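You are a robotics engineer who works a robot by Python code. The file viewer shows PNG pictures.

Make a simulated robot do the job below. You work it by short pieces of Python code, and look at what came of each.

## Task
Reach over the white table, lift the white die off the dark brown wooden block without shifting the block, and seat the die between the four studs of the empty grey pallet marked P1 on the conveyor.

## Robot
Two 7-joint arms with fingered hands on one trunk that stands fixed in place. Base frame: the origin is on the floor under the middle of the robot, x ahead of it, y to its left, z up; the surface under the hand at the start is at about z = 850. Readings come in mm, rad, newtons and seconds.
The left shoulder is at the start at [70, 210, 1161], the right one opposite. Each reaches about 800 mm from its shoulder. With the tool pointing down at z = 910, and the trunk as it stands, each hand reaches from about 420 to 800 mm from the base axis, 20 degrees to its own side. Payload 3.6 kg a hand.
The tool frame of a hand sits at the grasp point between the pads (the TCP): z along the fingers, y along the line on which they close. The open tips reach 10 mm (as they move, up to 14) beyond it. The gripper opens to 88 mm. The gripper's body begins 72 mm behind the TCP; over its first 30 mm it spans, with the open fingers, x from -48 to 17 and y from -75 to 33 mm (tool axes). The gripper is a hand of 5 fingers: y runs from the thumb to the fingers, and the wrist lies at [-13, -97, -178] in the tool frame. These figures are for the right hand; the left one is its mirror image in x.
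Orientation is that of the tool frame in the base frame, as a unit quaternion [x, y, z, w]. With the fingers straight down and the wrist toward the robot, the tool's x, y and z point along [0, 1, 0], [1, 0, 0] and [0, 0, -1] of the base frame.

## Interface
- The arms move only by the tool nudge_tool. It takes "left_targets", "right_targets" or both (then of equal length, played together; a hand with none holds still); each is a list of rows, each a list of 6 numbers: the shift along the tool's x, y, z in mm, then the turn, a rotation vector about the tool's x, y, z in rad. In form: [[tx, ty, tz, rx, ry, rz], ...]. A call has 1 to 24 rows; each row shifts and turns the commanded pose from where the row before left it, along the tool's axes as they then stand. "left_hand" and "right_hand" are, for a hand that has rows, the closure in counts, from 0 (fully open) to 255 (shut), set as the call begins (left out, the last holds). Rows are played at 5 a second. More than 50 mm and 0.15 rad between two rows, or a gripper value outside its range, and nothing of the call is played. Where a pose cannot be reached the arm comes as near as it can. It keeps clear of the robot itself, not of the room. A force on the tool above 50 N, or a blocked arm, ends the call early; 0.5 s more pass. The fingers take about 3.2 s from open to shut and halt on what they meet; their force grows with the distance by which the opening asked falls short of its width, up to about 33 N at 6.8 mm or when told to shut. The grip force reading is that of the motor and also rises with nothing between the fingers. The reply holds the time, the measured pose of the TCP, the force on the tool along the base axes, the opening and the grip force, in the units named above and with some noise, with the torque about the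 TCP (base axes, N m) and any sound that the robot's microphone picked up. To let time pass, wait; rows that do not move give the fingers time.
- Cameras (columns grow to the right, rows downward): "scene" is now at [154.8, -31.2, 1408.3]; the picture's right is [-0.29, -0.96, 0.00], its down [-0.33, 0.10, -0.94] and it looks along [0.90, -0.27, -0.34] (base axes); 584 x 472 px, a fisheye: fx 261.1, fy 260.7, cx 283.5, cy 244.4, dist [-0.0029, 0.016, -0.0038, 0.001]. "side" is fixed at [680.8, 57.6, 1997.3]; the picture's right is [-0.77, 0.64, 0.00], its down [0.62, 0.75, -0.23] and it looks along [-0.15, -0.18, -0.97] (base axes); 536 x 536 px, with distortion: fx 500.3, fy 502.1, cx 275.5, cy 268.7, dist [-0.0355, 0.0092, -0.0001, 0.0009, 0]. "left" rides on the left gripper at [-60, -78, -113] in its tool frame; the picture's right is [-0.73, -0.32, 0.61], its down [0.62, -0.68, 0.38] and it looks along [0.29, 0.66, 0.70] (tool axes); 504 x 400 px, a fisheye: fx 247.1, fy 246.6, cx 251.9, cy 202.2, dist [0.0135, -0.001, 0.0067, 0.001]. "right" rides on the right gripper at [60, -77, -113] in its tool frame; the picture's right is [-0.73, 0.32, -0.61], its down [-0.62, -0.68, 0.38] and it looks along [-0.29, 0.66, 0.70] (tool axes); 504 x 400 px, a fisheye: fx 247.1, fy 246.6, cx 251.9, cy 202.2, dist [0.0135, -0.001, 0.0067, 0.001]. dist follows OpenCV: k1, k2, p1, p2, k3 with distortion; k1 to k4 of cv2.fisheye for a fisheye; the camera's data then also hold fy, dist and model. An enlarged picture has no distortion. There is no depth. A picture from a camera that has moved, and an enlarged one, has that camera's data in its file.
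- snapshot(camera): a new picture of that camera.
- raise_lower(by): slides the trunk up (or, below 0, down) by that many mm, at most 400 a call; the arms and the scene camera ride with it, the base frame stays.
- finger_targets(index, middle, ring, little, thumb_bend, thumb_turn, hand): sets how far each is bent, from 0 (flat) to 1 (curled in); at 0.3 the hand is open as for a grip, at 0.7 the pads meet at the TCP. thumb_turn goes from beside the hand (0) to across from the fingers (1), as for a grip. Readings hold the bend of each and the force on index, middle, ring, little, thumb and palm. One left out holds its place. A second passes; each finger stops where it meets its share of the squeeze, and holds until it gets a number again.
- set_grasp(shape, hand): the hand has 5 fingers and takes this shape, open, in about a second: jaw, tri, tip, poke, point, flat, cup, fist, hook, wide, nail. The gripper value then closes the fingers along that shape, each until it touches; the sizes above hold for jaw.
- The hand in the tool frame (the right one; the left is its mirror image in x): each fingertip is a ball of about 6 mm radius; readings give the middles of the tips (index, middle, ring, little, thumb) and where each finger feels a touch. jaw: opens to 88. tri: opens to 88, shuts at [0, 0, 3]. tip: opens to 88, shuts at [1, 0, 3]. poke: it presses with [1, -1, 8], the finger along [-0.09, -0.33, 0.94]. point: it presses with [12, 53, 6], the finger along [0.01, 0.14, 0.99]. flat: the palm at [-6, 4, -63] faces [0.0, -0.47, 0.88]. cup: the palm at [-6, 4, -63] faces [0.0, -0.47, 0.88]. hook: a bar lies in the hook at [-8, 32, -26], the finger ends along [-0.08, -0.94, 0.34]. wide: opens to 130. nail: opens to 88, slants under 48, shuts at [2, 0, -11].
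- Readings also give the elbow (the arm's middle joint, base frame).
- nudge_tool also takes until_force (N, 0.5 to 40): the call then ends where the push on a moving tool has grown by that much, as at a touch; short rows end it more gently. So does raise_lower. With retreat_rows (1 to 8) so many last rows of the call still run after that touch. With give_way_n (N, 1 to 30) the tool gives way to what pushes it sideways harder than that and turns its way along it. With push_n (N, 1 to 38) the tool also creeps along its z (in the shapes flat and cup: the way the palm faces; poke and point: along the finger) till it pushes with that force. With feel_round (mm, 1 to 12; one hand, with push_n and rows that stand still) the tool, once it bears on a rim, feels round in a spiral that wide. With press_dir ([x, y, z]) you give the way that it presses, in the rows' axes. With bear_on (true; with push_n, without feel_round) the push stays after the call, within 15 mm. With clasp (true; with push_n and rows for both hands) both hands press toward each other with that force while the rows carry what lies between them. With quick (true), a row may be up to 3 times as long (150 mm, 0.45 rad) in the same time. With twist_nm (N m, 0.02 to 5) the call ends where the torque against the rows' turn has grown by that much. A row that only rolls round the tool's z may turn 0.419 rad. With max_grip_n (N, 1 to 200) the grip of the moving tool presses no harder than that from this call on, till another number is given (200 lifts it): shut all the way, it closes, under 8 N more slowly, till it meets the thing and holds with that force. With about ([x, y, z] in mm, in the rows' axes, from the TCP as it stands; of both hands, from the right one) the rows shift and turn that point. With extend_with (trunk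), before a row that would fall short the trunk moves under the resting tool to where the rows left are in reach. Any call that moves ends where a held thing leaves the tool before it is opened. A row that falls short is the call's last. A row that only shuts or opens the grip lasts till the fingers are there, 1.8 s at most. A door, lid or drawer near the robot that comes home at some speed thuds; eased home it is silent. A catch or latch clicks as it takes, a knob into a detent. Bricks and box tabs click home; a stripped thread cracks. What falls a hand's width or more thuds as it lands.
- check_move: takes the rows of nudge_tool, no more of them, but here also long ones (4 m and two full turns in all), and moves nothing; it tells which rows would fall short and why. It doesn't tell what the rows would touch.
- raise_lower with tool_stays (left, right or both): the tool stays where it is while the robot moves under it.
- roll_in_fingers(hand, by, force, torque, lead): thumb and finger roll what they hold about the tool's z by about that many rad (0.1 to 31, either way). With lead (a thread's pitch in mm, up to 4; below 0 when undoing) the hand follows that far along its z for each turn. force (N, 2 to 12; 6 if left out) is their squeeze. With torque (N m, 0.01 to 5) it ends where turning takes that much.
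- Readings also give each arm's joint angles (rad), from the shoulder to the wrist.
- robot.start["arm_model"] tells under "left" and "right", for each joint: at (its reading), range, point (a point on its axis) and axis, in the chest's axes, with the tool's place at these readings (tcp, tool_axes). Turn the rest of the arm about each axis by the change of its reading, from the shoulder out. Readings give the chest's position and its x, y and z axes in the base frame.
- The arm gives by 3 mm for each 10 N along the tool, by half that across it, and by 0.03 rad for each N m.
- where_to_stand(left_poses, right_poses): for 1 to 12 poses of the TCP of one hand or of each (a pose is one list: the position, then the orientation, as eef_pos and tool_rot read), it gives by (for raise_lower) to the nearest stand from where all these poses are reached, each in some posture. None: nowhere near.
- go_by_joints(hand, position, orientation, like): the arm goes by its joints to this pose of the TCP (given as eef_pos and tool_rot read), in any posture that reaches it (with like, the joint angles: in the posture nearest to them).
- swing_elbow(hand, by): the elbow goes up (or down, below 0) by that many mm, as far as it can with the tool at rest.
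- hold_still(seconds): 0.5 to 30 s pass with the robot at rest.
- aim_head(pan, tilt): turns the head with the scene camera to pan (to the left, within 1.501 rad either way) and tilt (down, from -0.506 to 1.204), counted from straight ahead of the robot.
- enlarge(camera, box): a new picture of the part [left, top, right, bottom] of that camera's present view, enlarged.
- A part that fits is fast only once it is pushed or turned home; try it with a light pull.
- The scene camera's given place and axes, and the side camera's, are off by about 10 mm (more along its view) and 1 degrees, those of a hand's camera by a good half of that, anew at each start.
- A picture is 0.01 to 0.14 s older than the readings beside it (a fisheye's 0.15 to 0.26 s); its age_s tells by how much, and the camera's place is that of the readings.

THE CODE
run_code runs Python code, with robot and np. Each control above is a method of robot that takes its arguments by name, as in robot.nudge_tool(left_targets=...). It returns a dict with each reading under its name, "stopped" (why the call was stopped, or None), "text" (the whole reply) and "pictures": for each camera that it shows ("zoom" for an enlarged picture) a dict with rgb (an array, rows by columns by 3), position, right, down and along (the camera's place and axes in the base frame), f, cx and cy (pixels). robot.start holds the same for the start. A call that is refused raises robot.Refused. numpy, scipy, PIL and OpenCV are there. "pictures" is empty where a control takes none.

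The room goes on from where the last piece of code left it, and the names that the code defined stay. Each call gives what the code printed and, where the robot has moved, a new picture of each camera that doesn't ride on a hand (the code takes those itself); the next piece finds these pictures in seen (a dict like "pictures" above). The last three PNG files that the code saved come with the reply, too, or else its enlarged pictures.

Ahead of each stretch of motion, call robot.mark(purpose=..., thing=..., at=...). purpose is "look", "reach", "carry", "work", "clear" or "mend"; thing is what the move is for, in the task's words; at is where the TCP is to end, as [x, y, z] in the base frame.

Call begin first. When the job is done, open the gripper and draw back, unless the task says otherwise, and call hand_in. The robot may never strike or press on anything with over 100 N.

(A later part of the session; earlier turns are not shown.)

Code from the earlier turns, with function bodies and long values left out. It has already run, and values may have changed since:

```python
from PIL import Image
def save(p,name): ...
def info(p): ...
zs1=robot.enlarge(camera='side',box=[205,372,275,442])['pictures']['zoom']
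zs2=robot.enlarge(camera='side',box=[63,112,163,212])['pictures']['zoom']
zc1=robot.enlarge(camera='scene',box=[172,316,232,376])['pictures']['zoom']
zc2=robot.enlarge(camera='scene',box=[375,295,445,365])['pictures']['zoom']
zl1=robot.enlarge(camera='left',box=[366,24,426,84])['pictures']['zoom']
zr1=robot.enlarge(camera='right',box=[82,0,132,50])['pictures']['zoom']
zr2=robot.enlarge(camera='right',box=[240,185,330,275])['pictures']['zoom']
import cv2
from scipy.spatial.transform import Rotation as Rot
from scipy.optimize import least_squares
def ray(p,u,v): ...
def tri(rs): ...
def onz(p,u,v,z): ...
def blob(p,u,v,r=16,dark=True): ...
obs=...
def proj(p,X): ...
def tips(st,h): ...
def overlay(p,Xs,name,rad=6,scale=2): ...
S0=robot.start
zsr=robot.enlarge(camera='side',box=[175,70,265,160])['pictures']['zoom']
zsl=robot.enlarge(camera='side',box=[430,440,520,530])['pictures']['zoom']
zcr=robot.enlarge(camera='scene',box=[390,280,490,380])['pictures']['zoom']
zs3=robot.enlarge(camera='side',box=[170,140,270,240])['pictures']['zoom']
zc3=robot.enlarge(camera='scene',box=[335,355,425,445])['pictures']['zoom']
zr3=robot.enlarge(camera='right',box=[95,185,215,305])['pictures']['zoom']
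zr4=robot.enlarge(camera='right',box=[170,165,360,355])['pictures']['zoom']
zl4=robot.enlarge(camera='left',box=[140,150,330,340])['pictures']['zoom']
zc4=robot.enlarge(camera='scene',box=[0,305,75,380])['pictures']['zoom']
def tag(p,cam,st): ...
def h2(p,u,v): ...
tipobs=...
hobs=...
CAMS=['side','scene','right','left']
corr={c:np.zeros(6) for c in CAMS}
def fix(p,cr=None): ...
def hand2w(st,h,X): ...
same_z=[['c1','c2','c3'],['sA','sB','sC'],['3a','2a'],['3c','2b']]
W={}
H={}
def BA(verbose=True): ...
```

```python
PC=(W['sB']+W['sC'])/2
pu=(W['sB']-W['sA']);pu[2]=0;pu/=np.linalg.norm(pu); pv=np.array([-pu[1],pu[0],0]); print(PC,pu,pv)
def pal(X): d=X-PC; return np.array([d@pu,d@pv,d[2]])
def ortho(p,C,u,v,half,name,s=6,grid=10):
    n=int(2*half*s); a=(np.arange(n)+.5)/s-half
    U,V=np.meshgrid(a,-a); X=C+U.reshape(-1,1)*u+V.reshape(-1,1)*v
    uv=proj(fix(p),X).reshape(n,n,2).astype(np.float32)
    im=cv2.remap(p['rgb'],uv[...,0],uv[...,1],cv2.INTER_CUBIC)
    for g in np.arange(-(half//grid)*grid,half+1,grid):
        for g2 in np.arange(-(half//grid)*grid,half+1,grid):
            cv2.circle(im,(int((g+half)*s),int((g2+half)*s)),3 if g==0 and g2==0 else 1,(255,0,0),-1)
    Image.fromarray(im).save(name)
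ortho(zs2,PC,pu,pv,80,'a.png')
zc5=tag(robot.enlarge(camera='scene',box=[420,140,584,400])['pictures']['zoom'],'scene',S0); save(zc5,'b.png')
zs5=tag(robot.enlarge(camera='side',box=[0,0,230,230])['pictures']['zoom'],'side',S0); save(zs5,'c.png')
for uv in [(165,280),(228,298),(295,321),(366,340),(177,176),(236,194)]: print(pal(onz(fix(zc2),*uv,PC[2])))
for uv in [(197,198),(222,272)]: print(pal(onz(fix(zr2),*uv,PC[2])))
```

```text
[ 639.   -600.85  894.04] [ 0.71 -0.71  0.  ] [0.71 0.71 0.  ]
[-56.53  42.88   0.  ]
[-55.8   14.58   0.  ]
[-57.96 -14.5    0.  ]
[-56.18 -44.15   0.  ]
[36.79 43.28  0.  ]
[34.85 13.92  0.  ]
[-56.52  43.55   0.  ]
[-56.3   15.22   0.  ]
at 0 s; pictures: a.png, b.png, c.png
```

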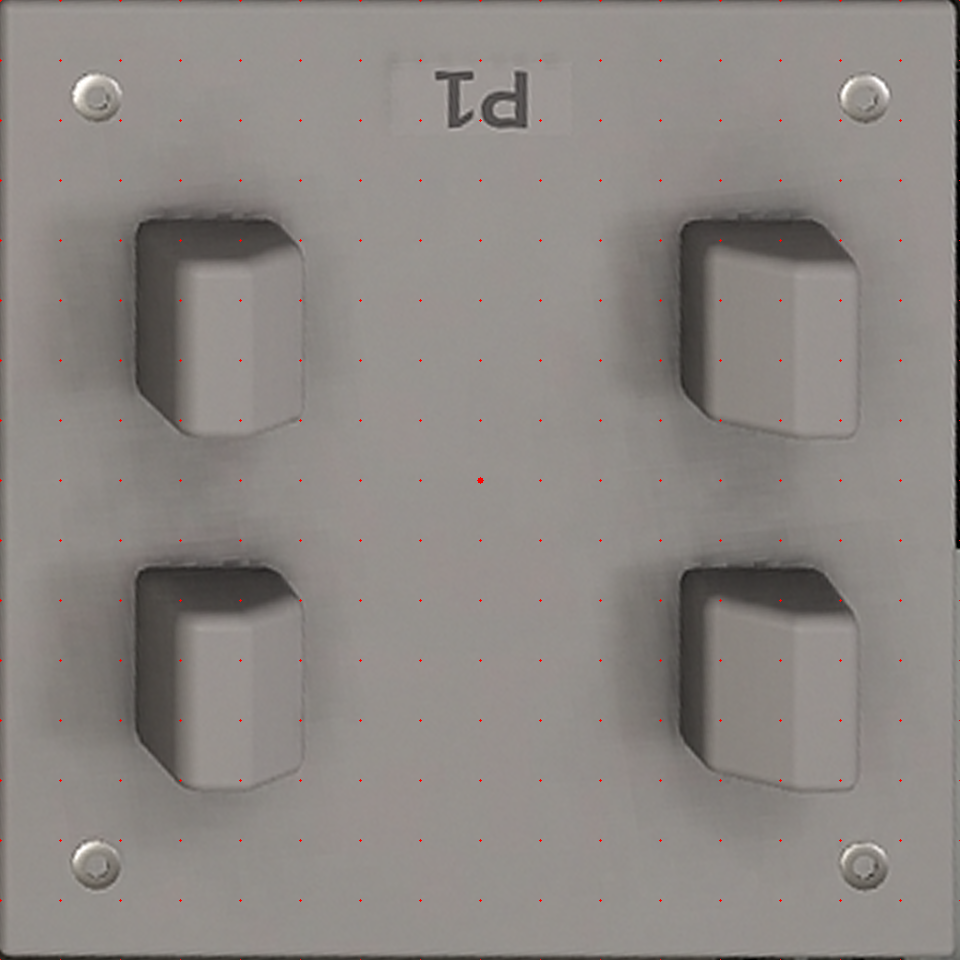

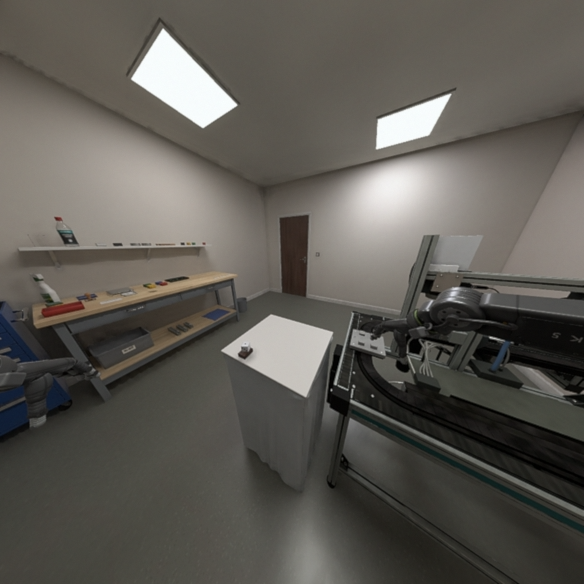

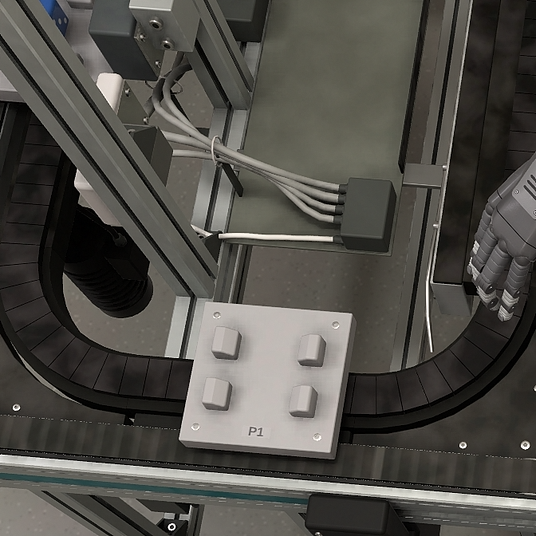

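```python
AM=S0['arm_model']['right']
def fk(q):
    T=np.eye(4); pts=[]
    for i in range(7):
        a=np.array(AM['axis'][i]);a/=np.linalg.norm(a);p=np.array(AM['point'][i])
        pts.append(T[:3,:3]@p+T[:3,3])
        R=Rot.from_rotvec(a*(q[i]-AM['at'][i])).as_matrix()
        M=np.eye(4);M[:3,:3]=R;M[:3,3]=p-R@p;T=T@M
    return T[:3,:3]@np.array(AM['tcp'])+T[:3,3],T[:3,:3]@np.array(AM['tool_axes']).T,pts
for q4 in (0.035,0.1,0.2,0.3,0.4,0.5,0.6,0.8):
    q=np.array(AM['at']);q[3]=q4;_,_,pts=fk(q);print(q4,np.linalg.norm(pts[5]-pts[1]))
R0=Rot.from_matrix(np.array([[0,1,0],[1,0,0],[0,0,-1.]]).T)
def ori(yaw,th,ph):
    return Rot.from_euler('z',yaw,degrees=True)*Rot.from_euler('y',-th,degrees=True)*Rot.from_euler('x',ph,degrees=True)*R0
def row(p0,r0,p1,r1): return list(r0.inv().apply(p1-p0))+list((r0.inv()*r1).as_rotvec())
G=np.array([765,38.5,917.]); P=PC+[0,0,24]
p0=np.array(S0['right_eef_pos']); r0_=Rot.from_quat(S0['right_tool_rot'])
for th,ph in [(0,0),(0,30),(5,30),(8,30),(10,25),(10,30),(12,33),(15,30)]:
    Rg=ori(-17.9,th,ph); Rp=ori(-45,th,ph)
    w=G+Rg.apply([-13,-97,-178])-[70,-211,1161]
    print('==',th,ph,w,np.linalg.norm(w).round(),np.linalg.norm(w[:2]).round())
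    print(robot.check_move(right_targets=[row(p0,r0_,G,Rg),row(G,Rg,P,Rp)])['text'])
    print(robot.where_to_stand(right_poses=[list(G)+list(Rg.as_quat()),list(P)+list(Rp.as_quat())])['text'])
```

```text
0.035 598.9437909871399
0.1 600.1782567966574
0.2 600.840247467006
0.3 600.0014428293487
0.4 597.663943633371
0.5 593.833604168315
0.6 588.5200179596152
0.8 573.5000260662038
== 0 0 [598.7  266.94 -66.  ] 659.0 656.0
right hand would fall short: row 1, 2 (row 1: the arm is stretched; short by 64.0 mm and 0.035 rad; another posture of the arm reaches the last pose; with extend_with the robot looks for a place from which the rows are in reach)
right fingertips at the last pose, as now bent (base frame): [[676.0, -633.0, 917.0], [667.0, -644.0, 916.0], [657.0, -654.0, 919.0], [646.0, -661.0, 935.0], [603.0, -567.0, 918.0]]
by: None
== 0 30 [571.88 183.91 -96.35] 608.0 601.0
right hand would fall short: row 1 (row 1: the arm is stretched; short by 9.0 mm and 0.0 rad; another posture of the arm reaches the last pose; with extend_with the robot looks for a place from which the rows are in reach)
right fingertips at the last pose, as now bent (base frame): [[676.0, -633.0, 920.0], [669.0, -642.0, 912.0], [659.0, -652.0, 907.0], [644.0, -664.0, 915.0], [603.0, -566.0, 918.0]]
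by: None
== 5 30 [ 559.99  187.75 -105.36] 600.0 591.0
every row is in reach
right fingertips at the last pose, as now bent (base frame): [[676.0, -633.0, 924.0], [669.0, -642.0, 916.0], [660.0, -652.0, 912.0], [644.0, -664.0, 919.0], [603.0, -567.0, 913.0]]
by: None
== 8 30 [ 553.22  189.93 -111.28] 595.0 585.0
every row is in reach
right fingertips at the last pose, as now bent (base frame): [[676.0, -633.0, 926.0], [669.0, -642.0, 919.0], [660.0, -652.0, 914.0], [644.0, -664.0, 921.0], [604.0, -567.0, 911.0]]
by: None
== 10 25 [ 551.61  204.38 -107.38] 598.0 588.0
every row is in reach
right fingertips at the last pose, as now bent (base frame): [[676.0, -632.0, 928.0], [669.0, -643.0, 921.0], [659.0, -653.0, 918.0], [644.0, -664.0, 926.0], [604.0, -567.0, 909.0]]
by: None
== 10 30 [ 548.88  191.34 -115.43] 593.0 581.0
every row is in reach
right fingertips at the last pose, as now bent (base frame): [[676.0, -632.0, 928.0], [669.0, -642.0, 920.0], [660.0, -652.0, 916.0], [644.0, -664.0, 923.0], [604.0, -567.0, 909.0]]
by: None
== 12 33 [ 543.43  185.12 -125.07] 588.0 574.0
every row is in reach
right fingertips at the last pose, as now bent (base frame): [[676.0, -632.0, 930.0], [670.0, -642.0, 922.0], [661.0, -652.0, 917.0], [645.0, -664.0, 923.0], [604.0, -567.0, 907.0]]
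by: None
== 15 30 [ 538.66  194.64 -126.48] 587.0 573.0
every row is in reach
right fingertips at the last pose, as now bent (base frame): [[675.0, -632.0, 932.0], [669.0, -642.0, 925.0], [660.0, -652.0, 921.0], [644.0, -663.0, 927.0], [605.0, -568.0, 905.0]]
by: None
at 0 s; pictures: scene, side
```

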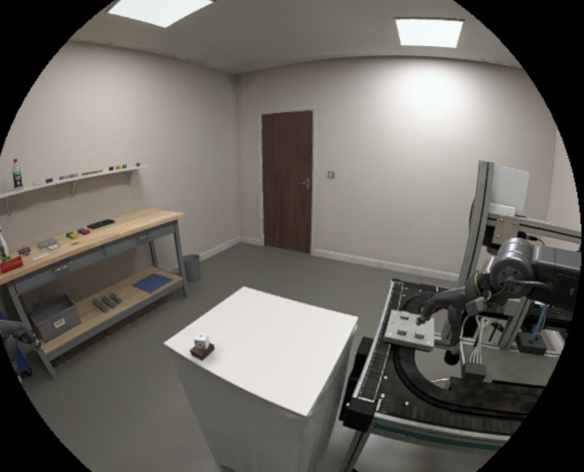

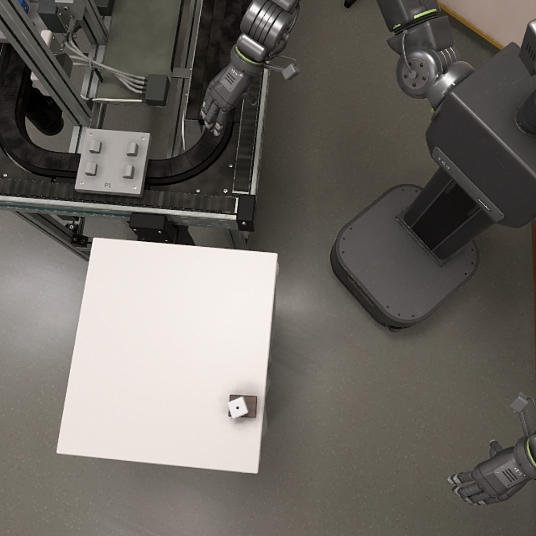

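```python
from scipy.spatial.transform import Slerp
TH,PH=8,31
Rg=ori(-17.9,TH,PH)
PRE=G+[0,0,55]
robot.mark(purpose='reach',thing='white die',at=[float(a) for a in G])
st=robot.set_grasp(shape='tri',hand='right')
def show(st):
    print('\n'.join(l for l in st['text'].split('\n') if not l.startswith('left_')))
show(st); S1=st
z1=tag(robot.enlarge(camera='scene',box=[390,280,490,380])['pictures']['zoom'],'scene',st); overlay(fix(z1),tips(st,'right'),'a.png')
z2=tag(robot.enlarge(camera='right',box=[170,165,360,355])['pictures']['zoom'],'right',st); overlay(fix(z2),tips(st,'right'),'b.png')
```

```text
time: 0.9
right_eef_pos: [402.9, -398.9, 1101.4]
right_tool_rot: [0.706, 0.708, 0.0, -0.001]
right_wrist_force: [0.6, -0.7, 0.7]
right_torque: [-0.01, 0.03, 0.0]
right_width: 86.4
right_gripper_force: 0.0
right_shape: tri
right_bend: [0.31, 0.3, 0.92, 0.92, 0.3, 0.97]
right_finger forces: [0.1, 0.0, 0.0, 0.0, 0.1, 0.0]
right_fingertips: [[7.4, 48.6, 2.3], [-6.6, 49.9, 3.3], [-21.5, -6.4, -41.6], [-31.1, -7.0, -46.9], [0.2, -50.2, 1.6]]
right_joint angles: [0.511, 2.112, -0.408, 2.166, -1.346, 0.84, -2.712]
right_elbow: [18.4, -478.5, 1302.3]
trunk travel left (down, up): [-697.0, 243.0]
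chest position: [2.0, -0.7, 1160.9]
chest axes: [[1.0, 0.0, -0.0014], [0.0, 1.0, 0.0], [0.0014, 0.0, 1.0]]
head pan, tilt: [-0.295, 0.346]
at 1 s; pictures: scene, side, a.png, b.png
```

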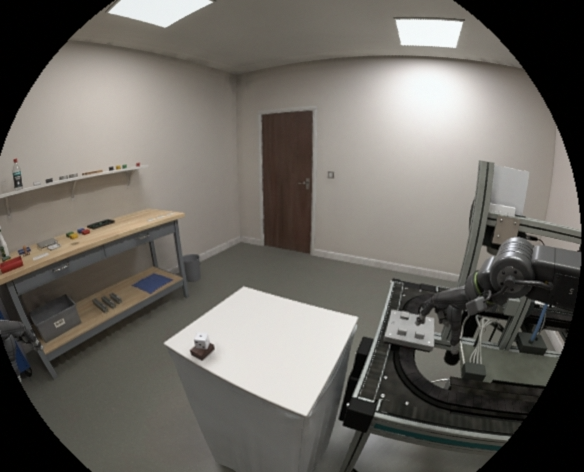

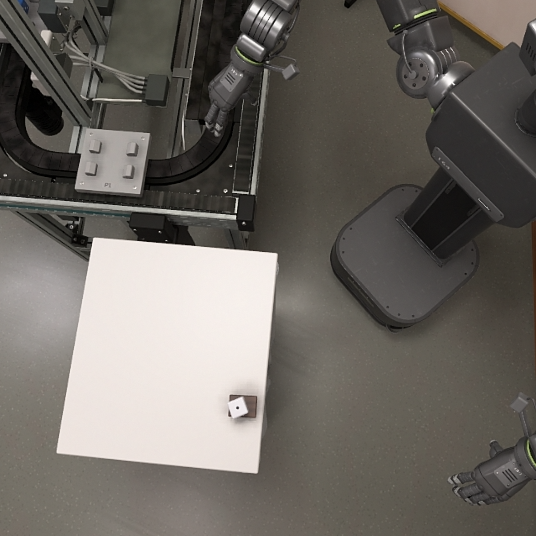

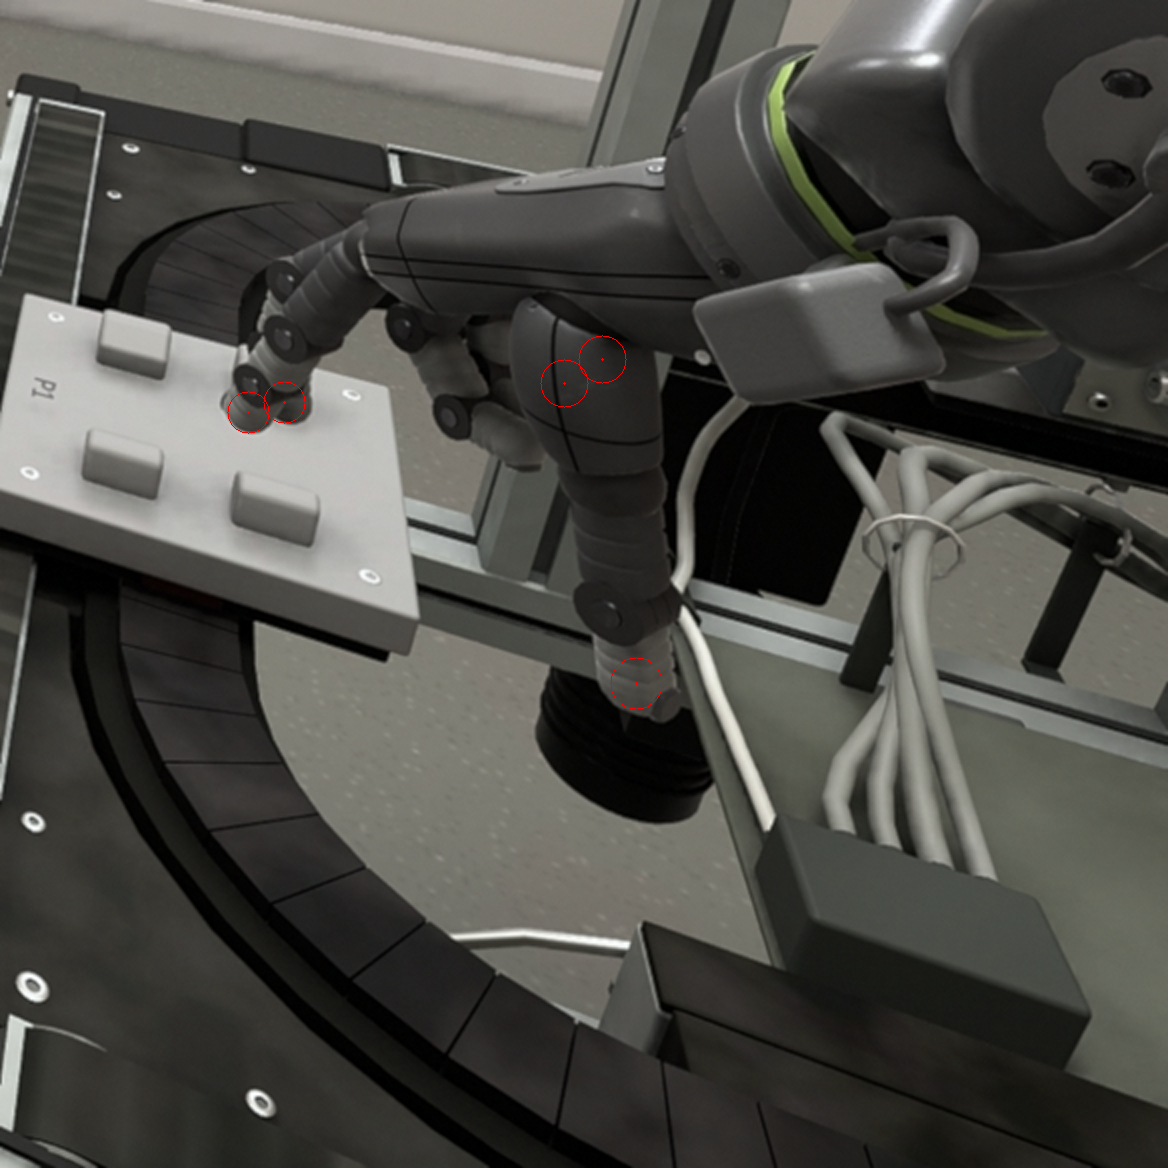

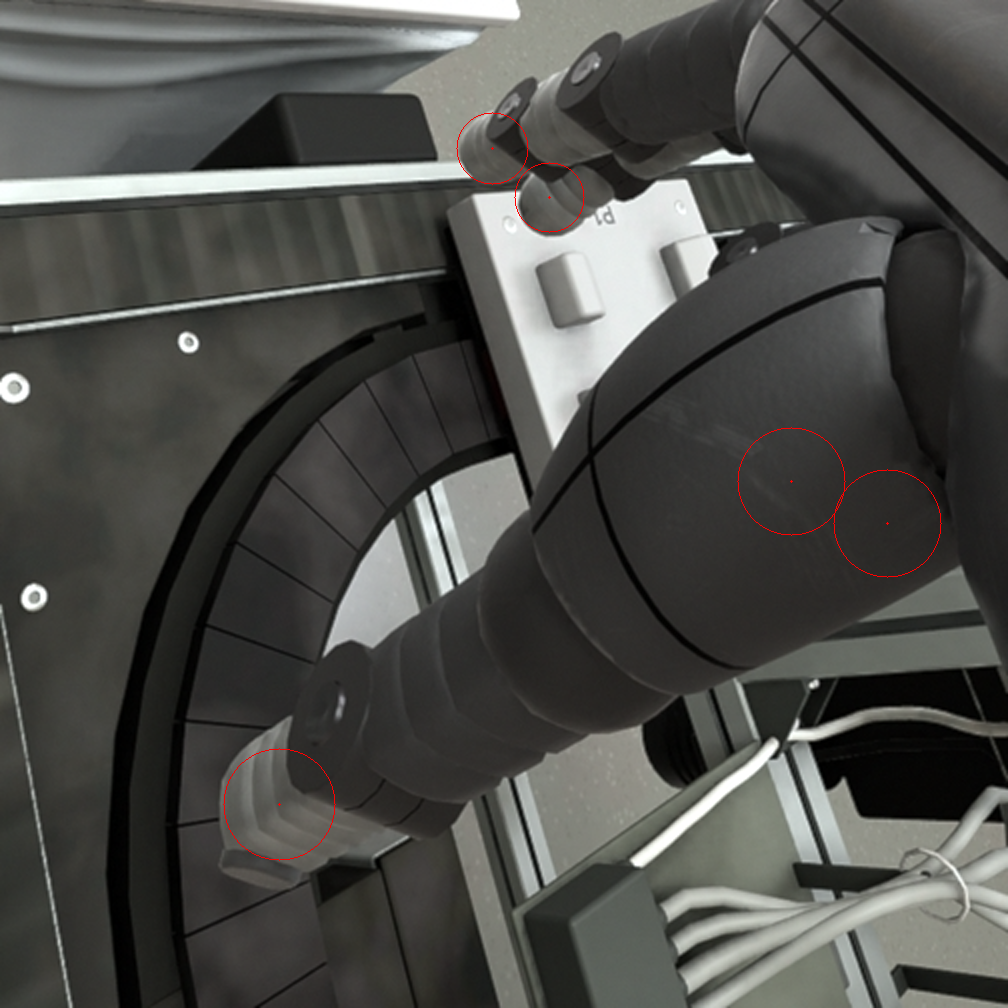

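```python
cmd={'p':(np.array(S0['right_eef_pos'])+np.array(S1['right_eef_pos']))/2,'r':Rot.from_quat(S1['right_tool_rot'])}
def bez(ctrl,n=400):
    t=np.linspace(0,1,n)[:,None]; c=[np.array(a,float)[None] for a in ctrl]
    while len(c)>1: c=[(1-t)*a+t*b for a,b in zip(c,c[1:])]
    return c[0]
def plan(ctrl,r1,n,ease='both',rspan=(0,1)):
    C=bez([cmd['p']]+list(ctrl)); s=np.r_[0,np.cumsum(np.linalg.norm(np.diff(C,axis=0),axis=1))]
    k=np.arange(n)+.5
    w=np.ones(n)
    if ease in('both','in'): w=np.minimum(w,k/(0.3*n))
    if ease in('both','out'): w=np.minimum(w,(n-k)/(0.3*n))
    f=np.cumsum(w)/w.sum()
    sl=Slerp([0,1],Rot.concatenate([cmd['r'],r1]))
    return [(np.array([np.interp(a*s[-1],s,C[:,j]) for j in range(3)]),sl(float(np.clip((a-rspan[0])/(rspan[1]-rspan[0]),0,1)))) for a in f]
def rows_of(poses):
    p,r=cmd['p'],cmd['r'];out=[]
    for p1,r1 in poses: out.append([float(a) for a in row(p,r,p1,r1)]);p,r=p1,r1
    return out
def go(poses,**kw):
    st=robot.nudge_tool(right_targets=rows_of(poses),**kw)
    cmd['p'],cmd['r']=poses[-1]
    show(st); print('stopped',st['stopped'],'err',np.array(st['right_eef_pos'])-cmd['p'],np.degrees((Rot.from_quat(st['right_tool_rot'])*cmd['r'].inv()).as_rotvec()))
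    return st
def zoom(cam,X,half,st):
    base=robot.snapshot(camera=cam)['pictures'][cam]; tag(base,cam,st)
    u,v=proj(fix(base),X)[0]
    return tag(robot.enlarge(camera=cam,box=[int(u-half),int(v-half),int(u+half),int(v+half)])['pictures']['zoom'],cam,st)
poses=plan([[560,-280,1090],[735,0,1060],PRE],Rg,20,rspan=(0,0.9))
rw=np.array(rows_of(poses)); print(np.linalg.norm(rw[:,:3],axis=1),np.linalg.norm(rw[:,3:],axis=1))
ck=robot.check_move(right_targets=rows_of(poses))['text']; print(ck)
if ck.startswith('every row'):
    S2=st=go(poses,right_hand=65)
    D=W['top']+[0,0,10]
    s2=zoom('side',D,42,st); overlay(fix(s2),np.vstack([tips(st,'right')[[0,1,4]],W['top']]),'a.png')
    c2=zoom('scene',D,42,st); overlay(fix(c2),np.vstack([tips(st,'right')[[0,1,4]],W['top']]),'b.png')
    r2=zoom('right',D,75,st); overlay(fix(r2),np.vstack([tips(st,'right')[[0,1,4]]]+[W[k] for k in ('top','3a','3b','3c')]),'c.png',rad=3)
```

```text
[ 3.55 10.64 17.74 24.83 31.92 39.02 42.57 42.57 42.57 42.57 42.57 42.57
 42.57 42.56 39.01 31.91 24.81 17.71 10.63  3.55] [0.   0.01 0.02 0.03 0.04 0.05 0.05 0.05 0.05 0.05 0.05 0.05 0.05 0.05
 0.05 0.03 0.   0.   0.   0.  ]
every row is in reach
right fingertips at the last pose, as now bent (base frame): [[813.0, 29.0, 981.0], [811.0, 17.0, 973.0], [743.0, 3.0, 996.0], [738.0, -8.0, 995.0], [718.0, 53.0, 964.0]]
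time: 7.1
right_eef_pos: [766.5, 39.4, 971.4]
right_tool_rot: [0.766, 0.581, 0.254, -0.102]
right_wrist_force: [-0.1, -1.3, -0.3]
right_torque: [0.03, 0.01, 0.01]
right_width: 64.9
right_gripper_force: 0.0
right_shape: tri
right_bend: [0.4, 0.4, 0.95, 0.96, 0.41, 0.99]
right_finger forces: [0.0, 0.0, 0.0, 0.0, 0.0, 0.1]
right_fingertips: [[7.2, 38.1, 2.9], [-7.6, 38.7, 3.5], [-21.1, -6.5, -46.1], [-29.4, -7.2, -52.3], [-0.3, -38.8, 2.7]]
right_joint angles: [1.456, 0.0, -1.534, 0.668, -2.243, 0.698, -1.723]
right_elbow: [373.1, -181.4, 1126.6]
right joints allow a turn about the tool's z of: [0.349, -0.349]
trunk travel left (down, up): [-697.0, 243.0]
chest position: [3.4, 1.4, 1160.7]
chest axes: [[1.0, 0.0, -0.003], [0.0, 1.0, -0.0015], [0.003, 0.0015, 1.0]]
head pan, tilt: [-0.295, 0.346]
stopped None err [ 1.5  0.9 -0.6] [-0.12  0.05  0.03]
at 7 s; pictures: scene, side, a.png, b.png, c.png
```

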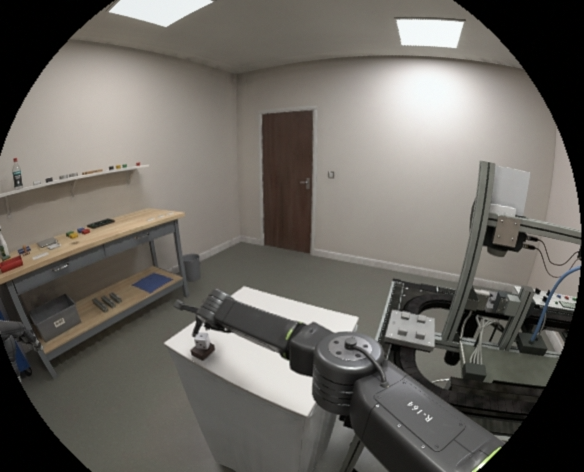

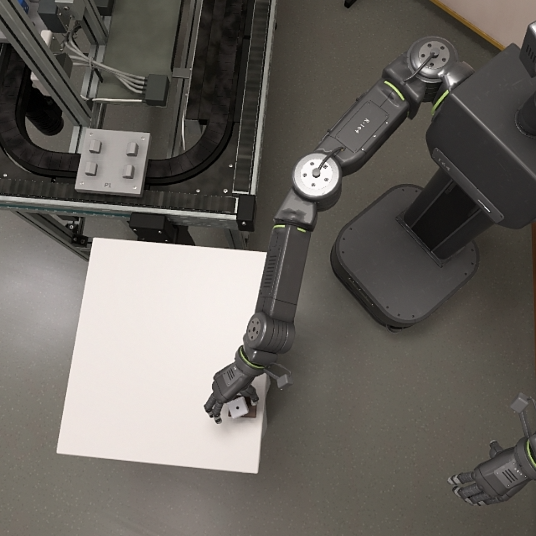

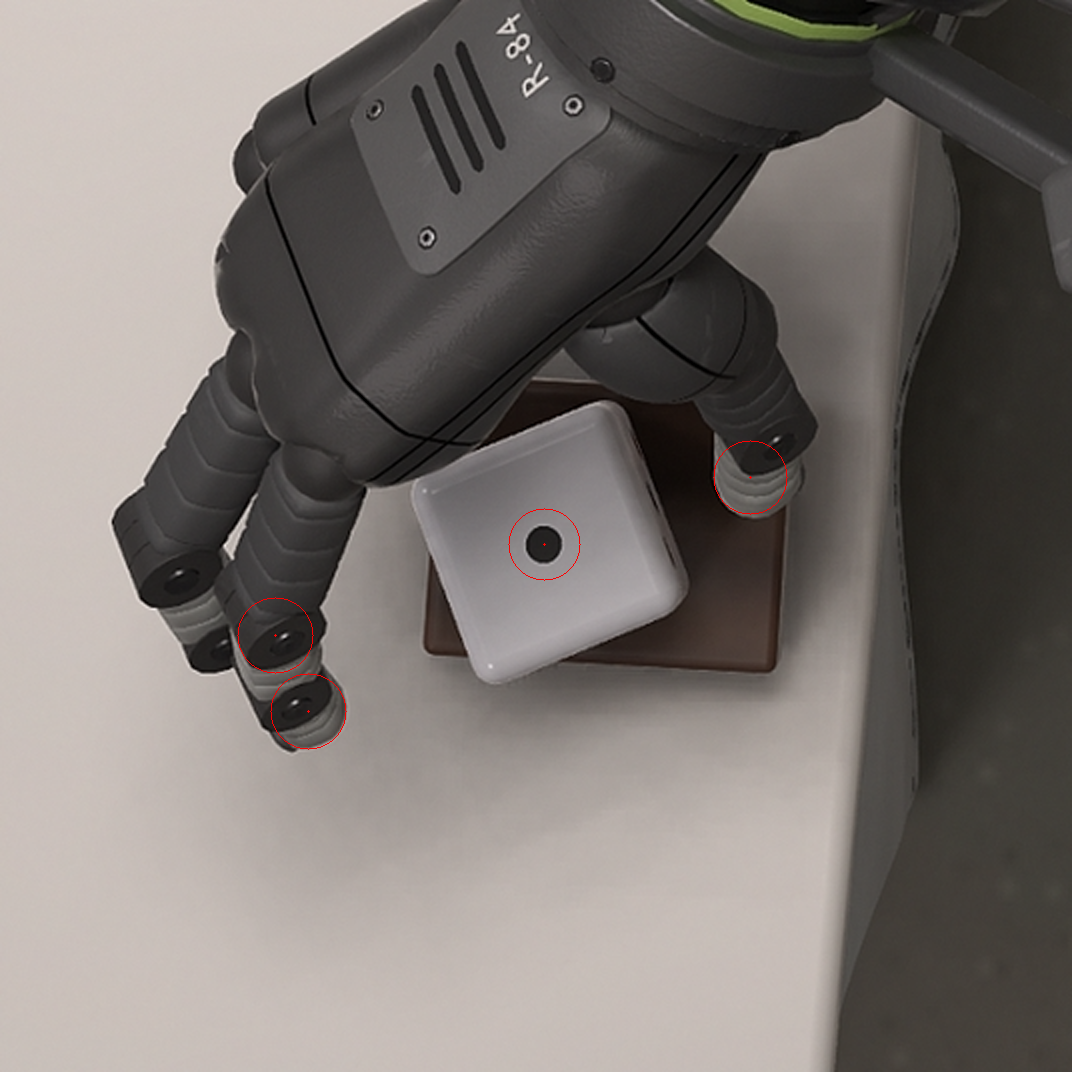

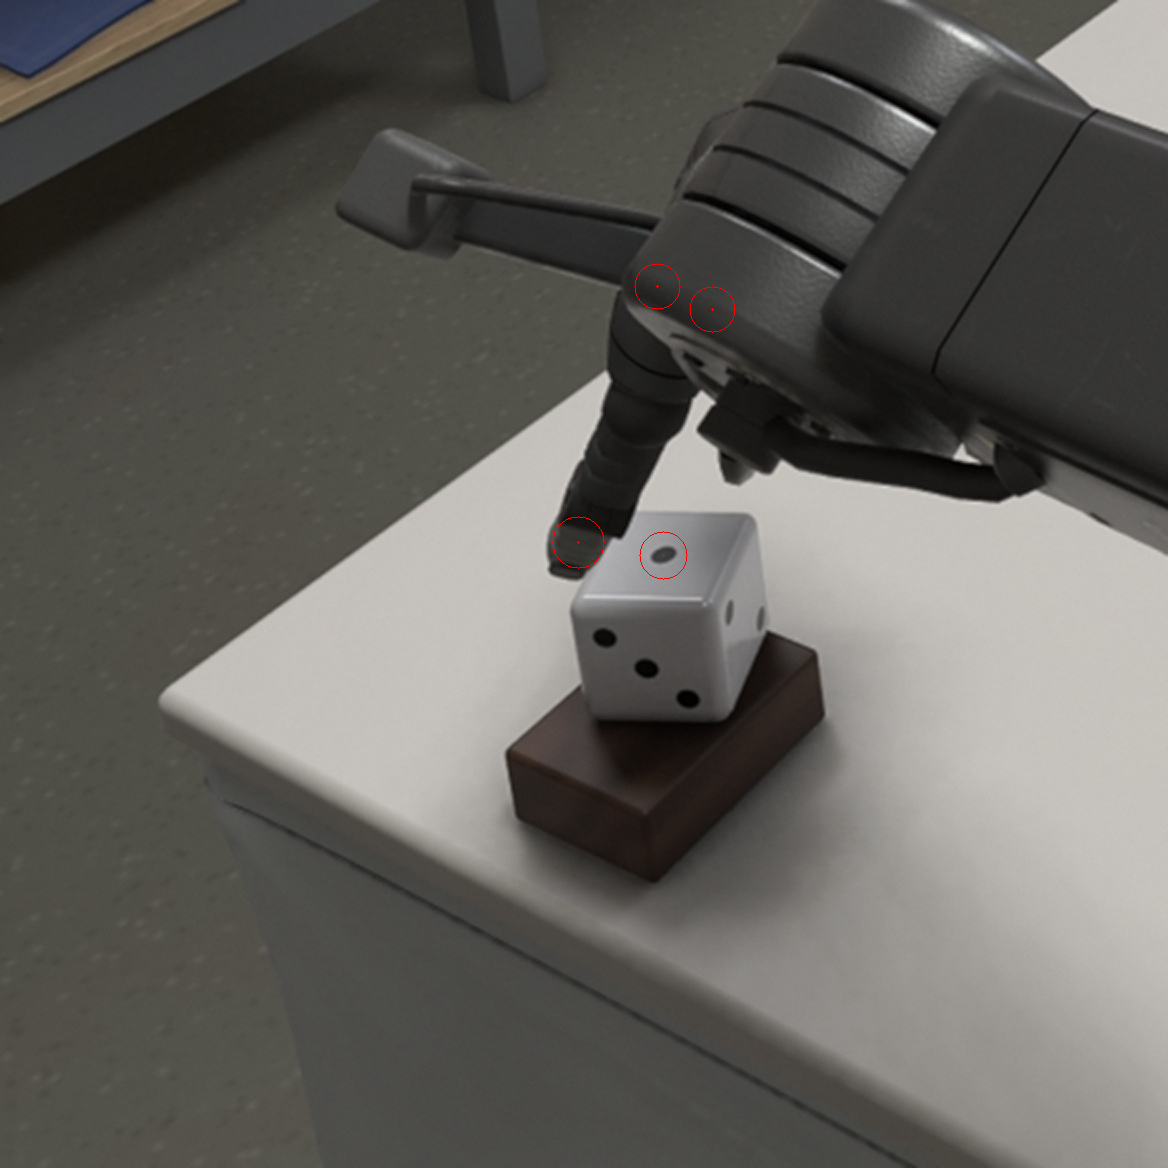

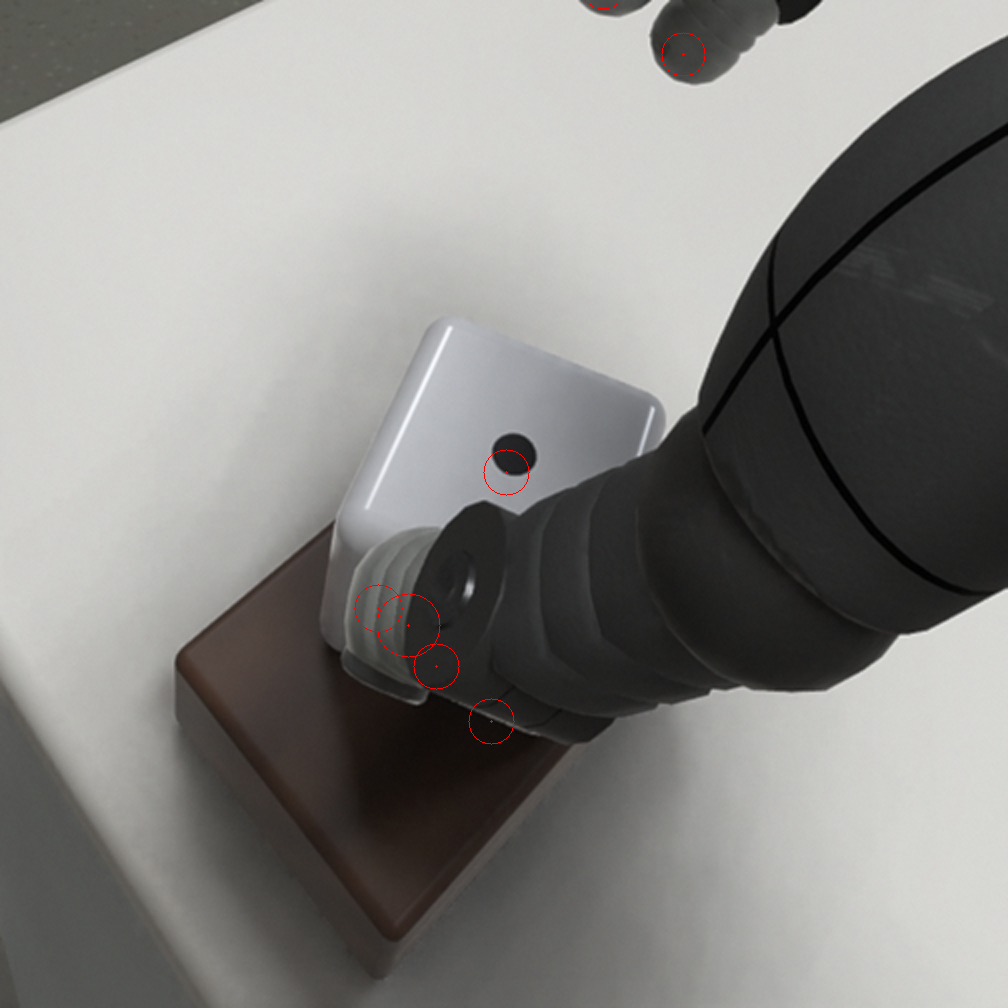

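```python
obs['top'].append(h2(r2,514,454)); obs['top'].append(h2(s2,543,544))
obs['sB'].append(h2(z2,680,207)); obs['sD']=[(zs2,151.5,121.3),h2(z1,351,394)]; same_z[1].append('sD')
hobs['b1'].append(('right',)+h2(s2,427,237));hobs['b2'].append(('right',)+h2(s2,375,109));hobs['b3'].append(('right',)+h2(s2,574,105))
hobs['tip2']=[('right',)+h2(s2,779,445),('right',)+h2(r2,452,588)]
hobs['cross2']=[('right',)+h2(s2,720,374),('right',)+h2(r2,774,328)]
tipobs+= [('right',0)+h2(s2,306,713),('right',4)+h2(s2,755,480),('right',1)+h2(r2,695,41),('right',4)+h2(r2,408,612)]
BA()
ax=Rot.from_euler('z',-17.9,degrees=True)
print(ax.inv().apply(tips(S2,'right')-W['top']), ax.inv().apply(np.array(S2['right_eef_pos'])-W['top']))
d=W['top']-W['3b'];print(np.degrees(np.arctan2(d[1],d[0])))
```

```text
res idip scene [-0.31  0.78 -1.27]
  res tipright4 side [-0.02 -1.06  0.53]
  res tipright0 scene [ 0.21  0.73 -0.68]
  res tipright1 scene [1.18 0.72 0.21]
  res tipright2 scene [ 1.22  1.41 -0.68]
  res tipright4 scene [ 0.27 -0.92  1.29]
  res tipright4 right [1.75 0.27 0.22]
  res tipleft4 scene [-1.09  0.71 -0.07]
  res tipright1 right [-0.84  1.27 -1.33]
side [ 3.42 -8.64 -5.38] [-0.38 -0.02  0.26]
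scene [-4.19  2.82 11.38] [ 0.28 -0.46  0.25]
right [-2.54 -3.95 -0.87] [ 0.3  -0.31  0.33]
left [-0.66  0.87 -9.13] [-0.39 -0.36  0.12]
top [765.58  38.33 929.95] [0.66 0.33 1.33]
3a [751.17  52.4  920.79] [0.99 0.5  1.43]
3b [748.42  43.87 911.82] [1.   0.5  1.46]
3c [745.69  35.37 902.81] [0.99 0.5  1.47]
2a [751.34  23.95 920.8 ] [1.17 0.6  1.47]
2b [768.55  18.23 902.79] [1.21 0.59 1.52]
sA [ 639.47 -510.94  895.11] [0.73 0.93 1.35]
sB [ 729.85 -601.24  895.07] [0.86 1.15 1.41]
sC [ 549.15 -600.67  895.01] [0.7  1.18 1.37]
c1 [ 523.21 -423.55  852.68] [0.71 0.79 1.31]
c2 [ 471.74 -380.34  852.64] [0.67 0.69 1.32]
c3 [ 420.17 -423.24  852.66] [0.67 0.79 1.35]
sD [ 639.76 -691.28  895.29] [0.8  1.39 1.42]
cross [ 18.88 -33.81 -58.15]
ipip [ 13.25  36.44 -30.46]
idip [ 11.24  43.94 -10.54]
tip_ [  8.5  -45.82 -16.21]
mpip [ -2.53  52.81 -35.33]
b1 [  0.85   0.42 -97.33]
b2 [-23.26   0.26 -97.54]
b3 [   0.96  -25.   -115.14]
tip2 [  9.17 -42.28 -19.17]
cross2 [ 17.96 -34.24 -59.87]
[[ 38.1    9.    47.94]
 [ 39.83  -3.39  40.  ]
 [ -9.85 -40.47  69.02]
 [-10.69 -50.77  69.98]
 [-37.54   2.4   33.61]] [ 0.54  1.3  41.45]
-17.896224994073986
at 7 s; pictures: none, as the robot has not moved
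```

```python
Gm=W['top']+ax.apply([-0.5,-1.4,-13])
err=np.array(S2['right_eef_pos'])-cmd['p']
robot.mark(purpose='reach',thing='white die',at=[float(a) for a in Gm])
poses=plan([Gm-err],Rg,7)
ck=robot.check_move(right_targets=rows_of(poses))['text']; print(ck)
if ck.startswith('every row'):
    S3=st=go(poses)
    print(ax.inv().apply(tips(st,'right')-W['top']))
    D=W['top']-[0,0,10]
    s3=zoom('side',D,42,st); overlay(fix(s3),np.vstack([tips(st,'right')[[0,1,4]],W['top']]),'a.png')
    l3=zoom('left',D,35,st); overlay(fix(l3),np.vstack([tips(st,'right')[[0,1,4]],W['top']]),'b.png')
    r3=zoom('right',D,75,st); overlay(fix(r3),np.vstack([tips(st,'right')[[0,1,4]]]+[W[k] for k in ('top','3a','3b','3c')]),'c.png',rad=3)
```

```text
every row is in reach
right fingertips at the last pose, as now bent (base frame): [[801.0, 30.0, 924.0], [799.0, 18.0, 917.0], [740.0, -2.0, 945.0], [736.0, -12.0, 946.0], [727.0, 48.0, 911.0]]
time: 9.1
right_eef_pos: [765.3, 37.0, 917.6]
right_tool_rot: [0.766, 0.581, 0.254, -0.102]
right_wrist_force: [0.2, -0.4, -0.7]
right_torque: [0.0, -0.03, -0.03]
right_width: 64.9
right_gripper_force: 0.1
right_shape: tri
right_bend: [0.4, 0.4, 0.95, 0.96, 0.41, 0.99]
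right_finger forces: [0.0, 0.1, 0.0, 0.0, 0.1, 0.1]
right_fingertips: [[7.2, 38.1, 2.9], [-7.6, 38.7, 3.5], [-21.1, -6.5, -46.1], [-29.4, -7.2, -52.3], [-0.3, -38.8, 2.7]]
right_joint angles: [1.37, -0.04, -1.566, 0.567, -2.281, 0.592, -1.71]
right_elbow: [371.3, -167.8, 1100.3]
right joints allow a turn about the tool's z of: [0.175, -0.349]
trunk travel left (down, up): [-697.0, 243.0]
chest position: [3.4, 1.5, 1160.7]
chest axes: [[1.0, 0.0, -0.003], [0.0, 1.0, -0.0016], [0.003, 0.0016, 1.0]]
head pan, tilt: [-0.295, 0.346]
stopped None err [2.12 0.75 0.05] [-0.12  0.05  0.03]
[[ 37.69   6.35  -5.86]
 [ 39.43  -6.04 -13.8 ]
 [-10.26 -43.12  15.22]
 [-11.09 -53.43  16.18]
 [-37.94  -0.26 -20.19]]
at 9 s; pictures: scene, side, a.png, b.png, c.png
```

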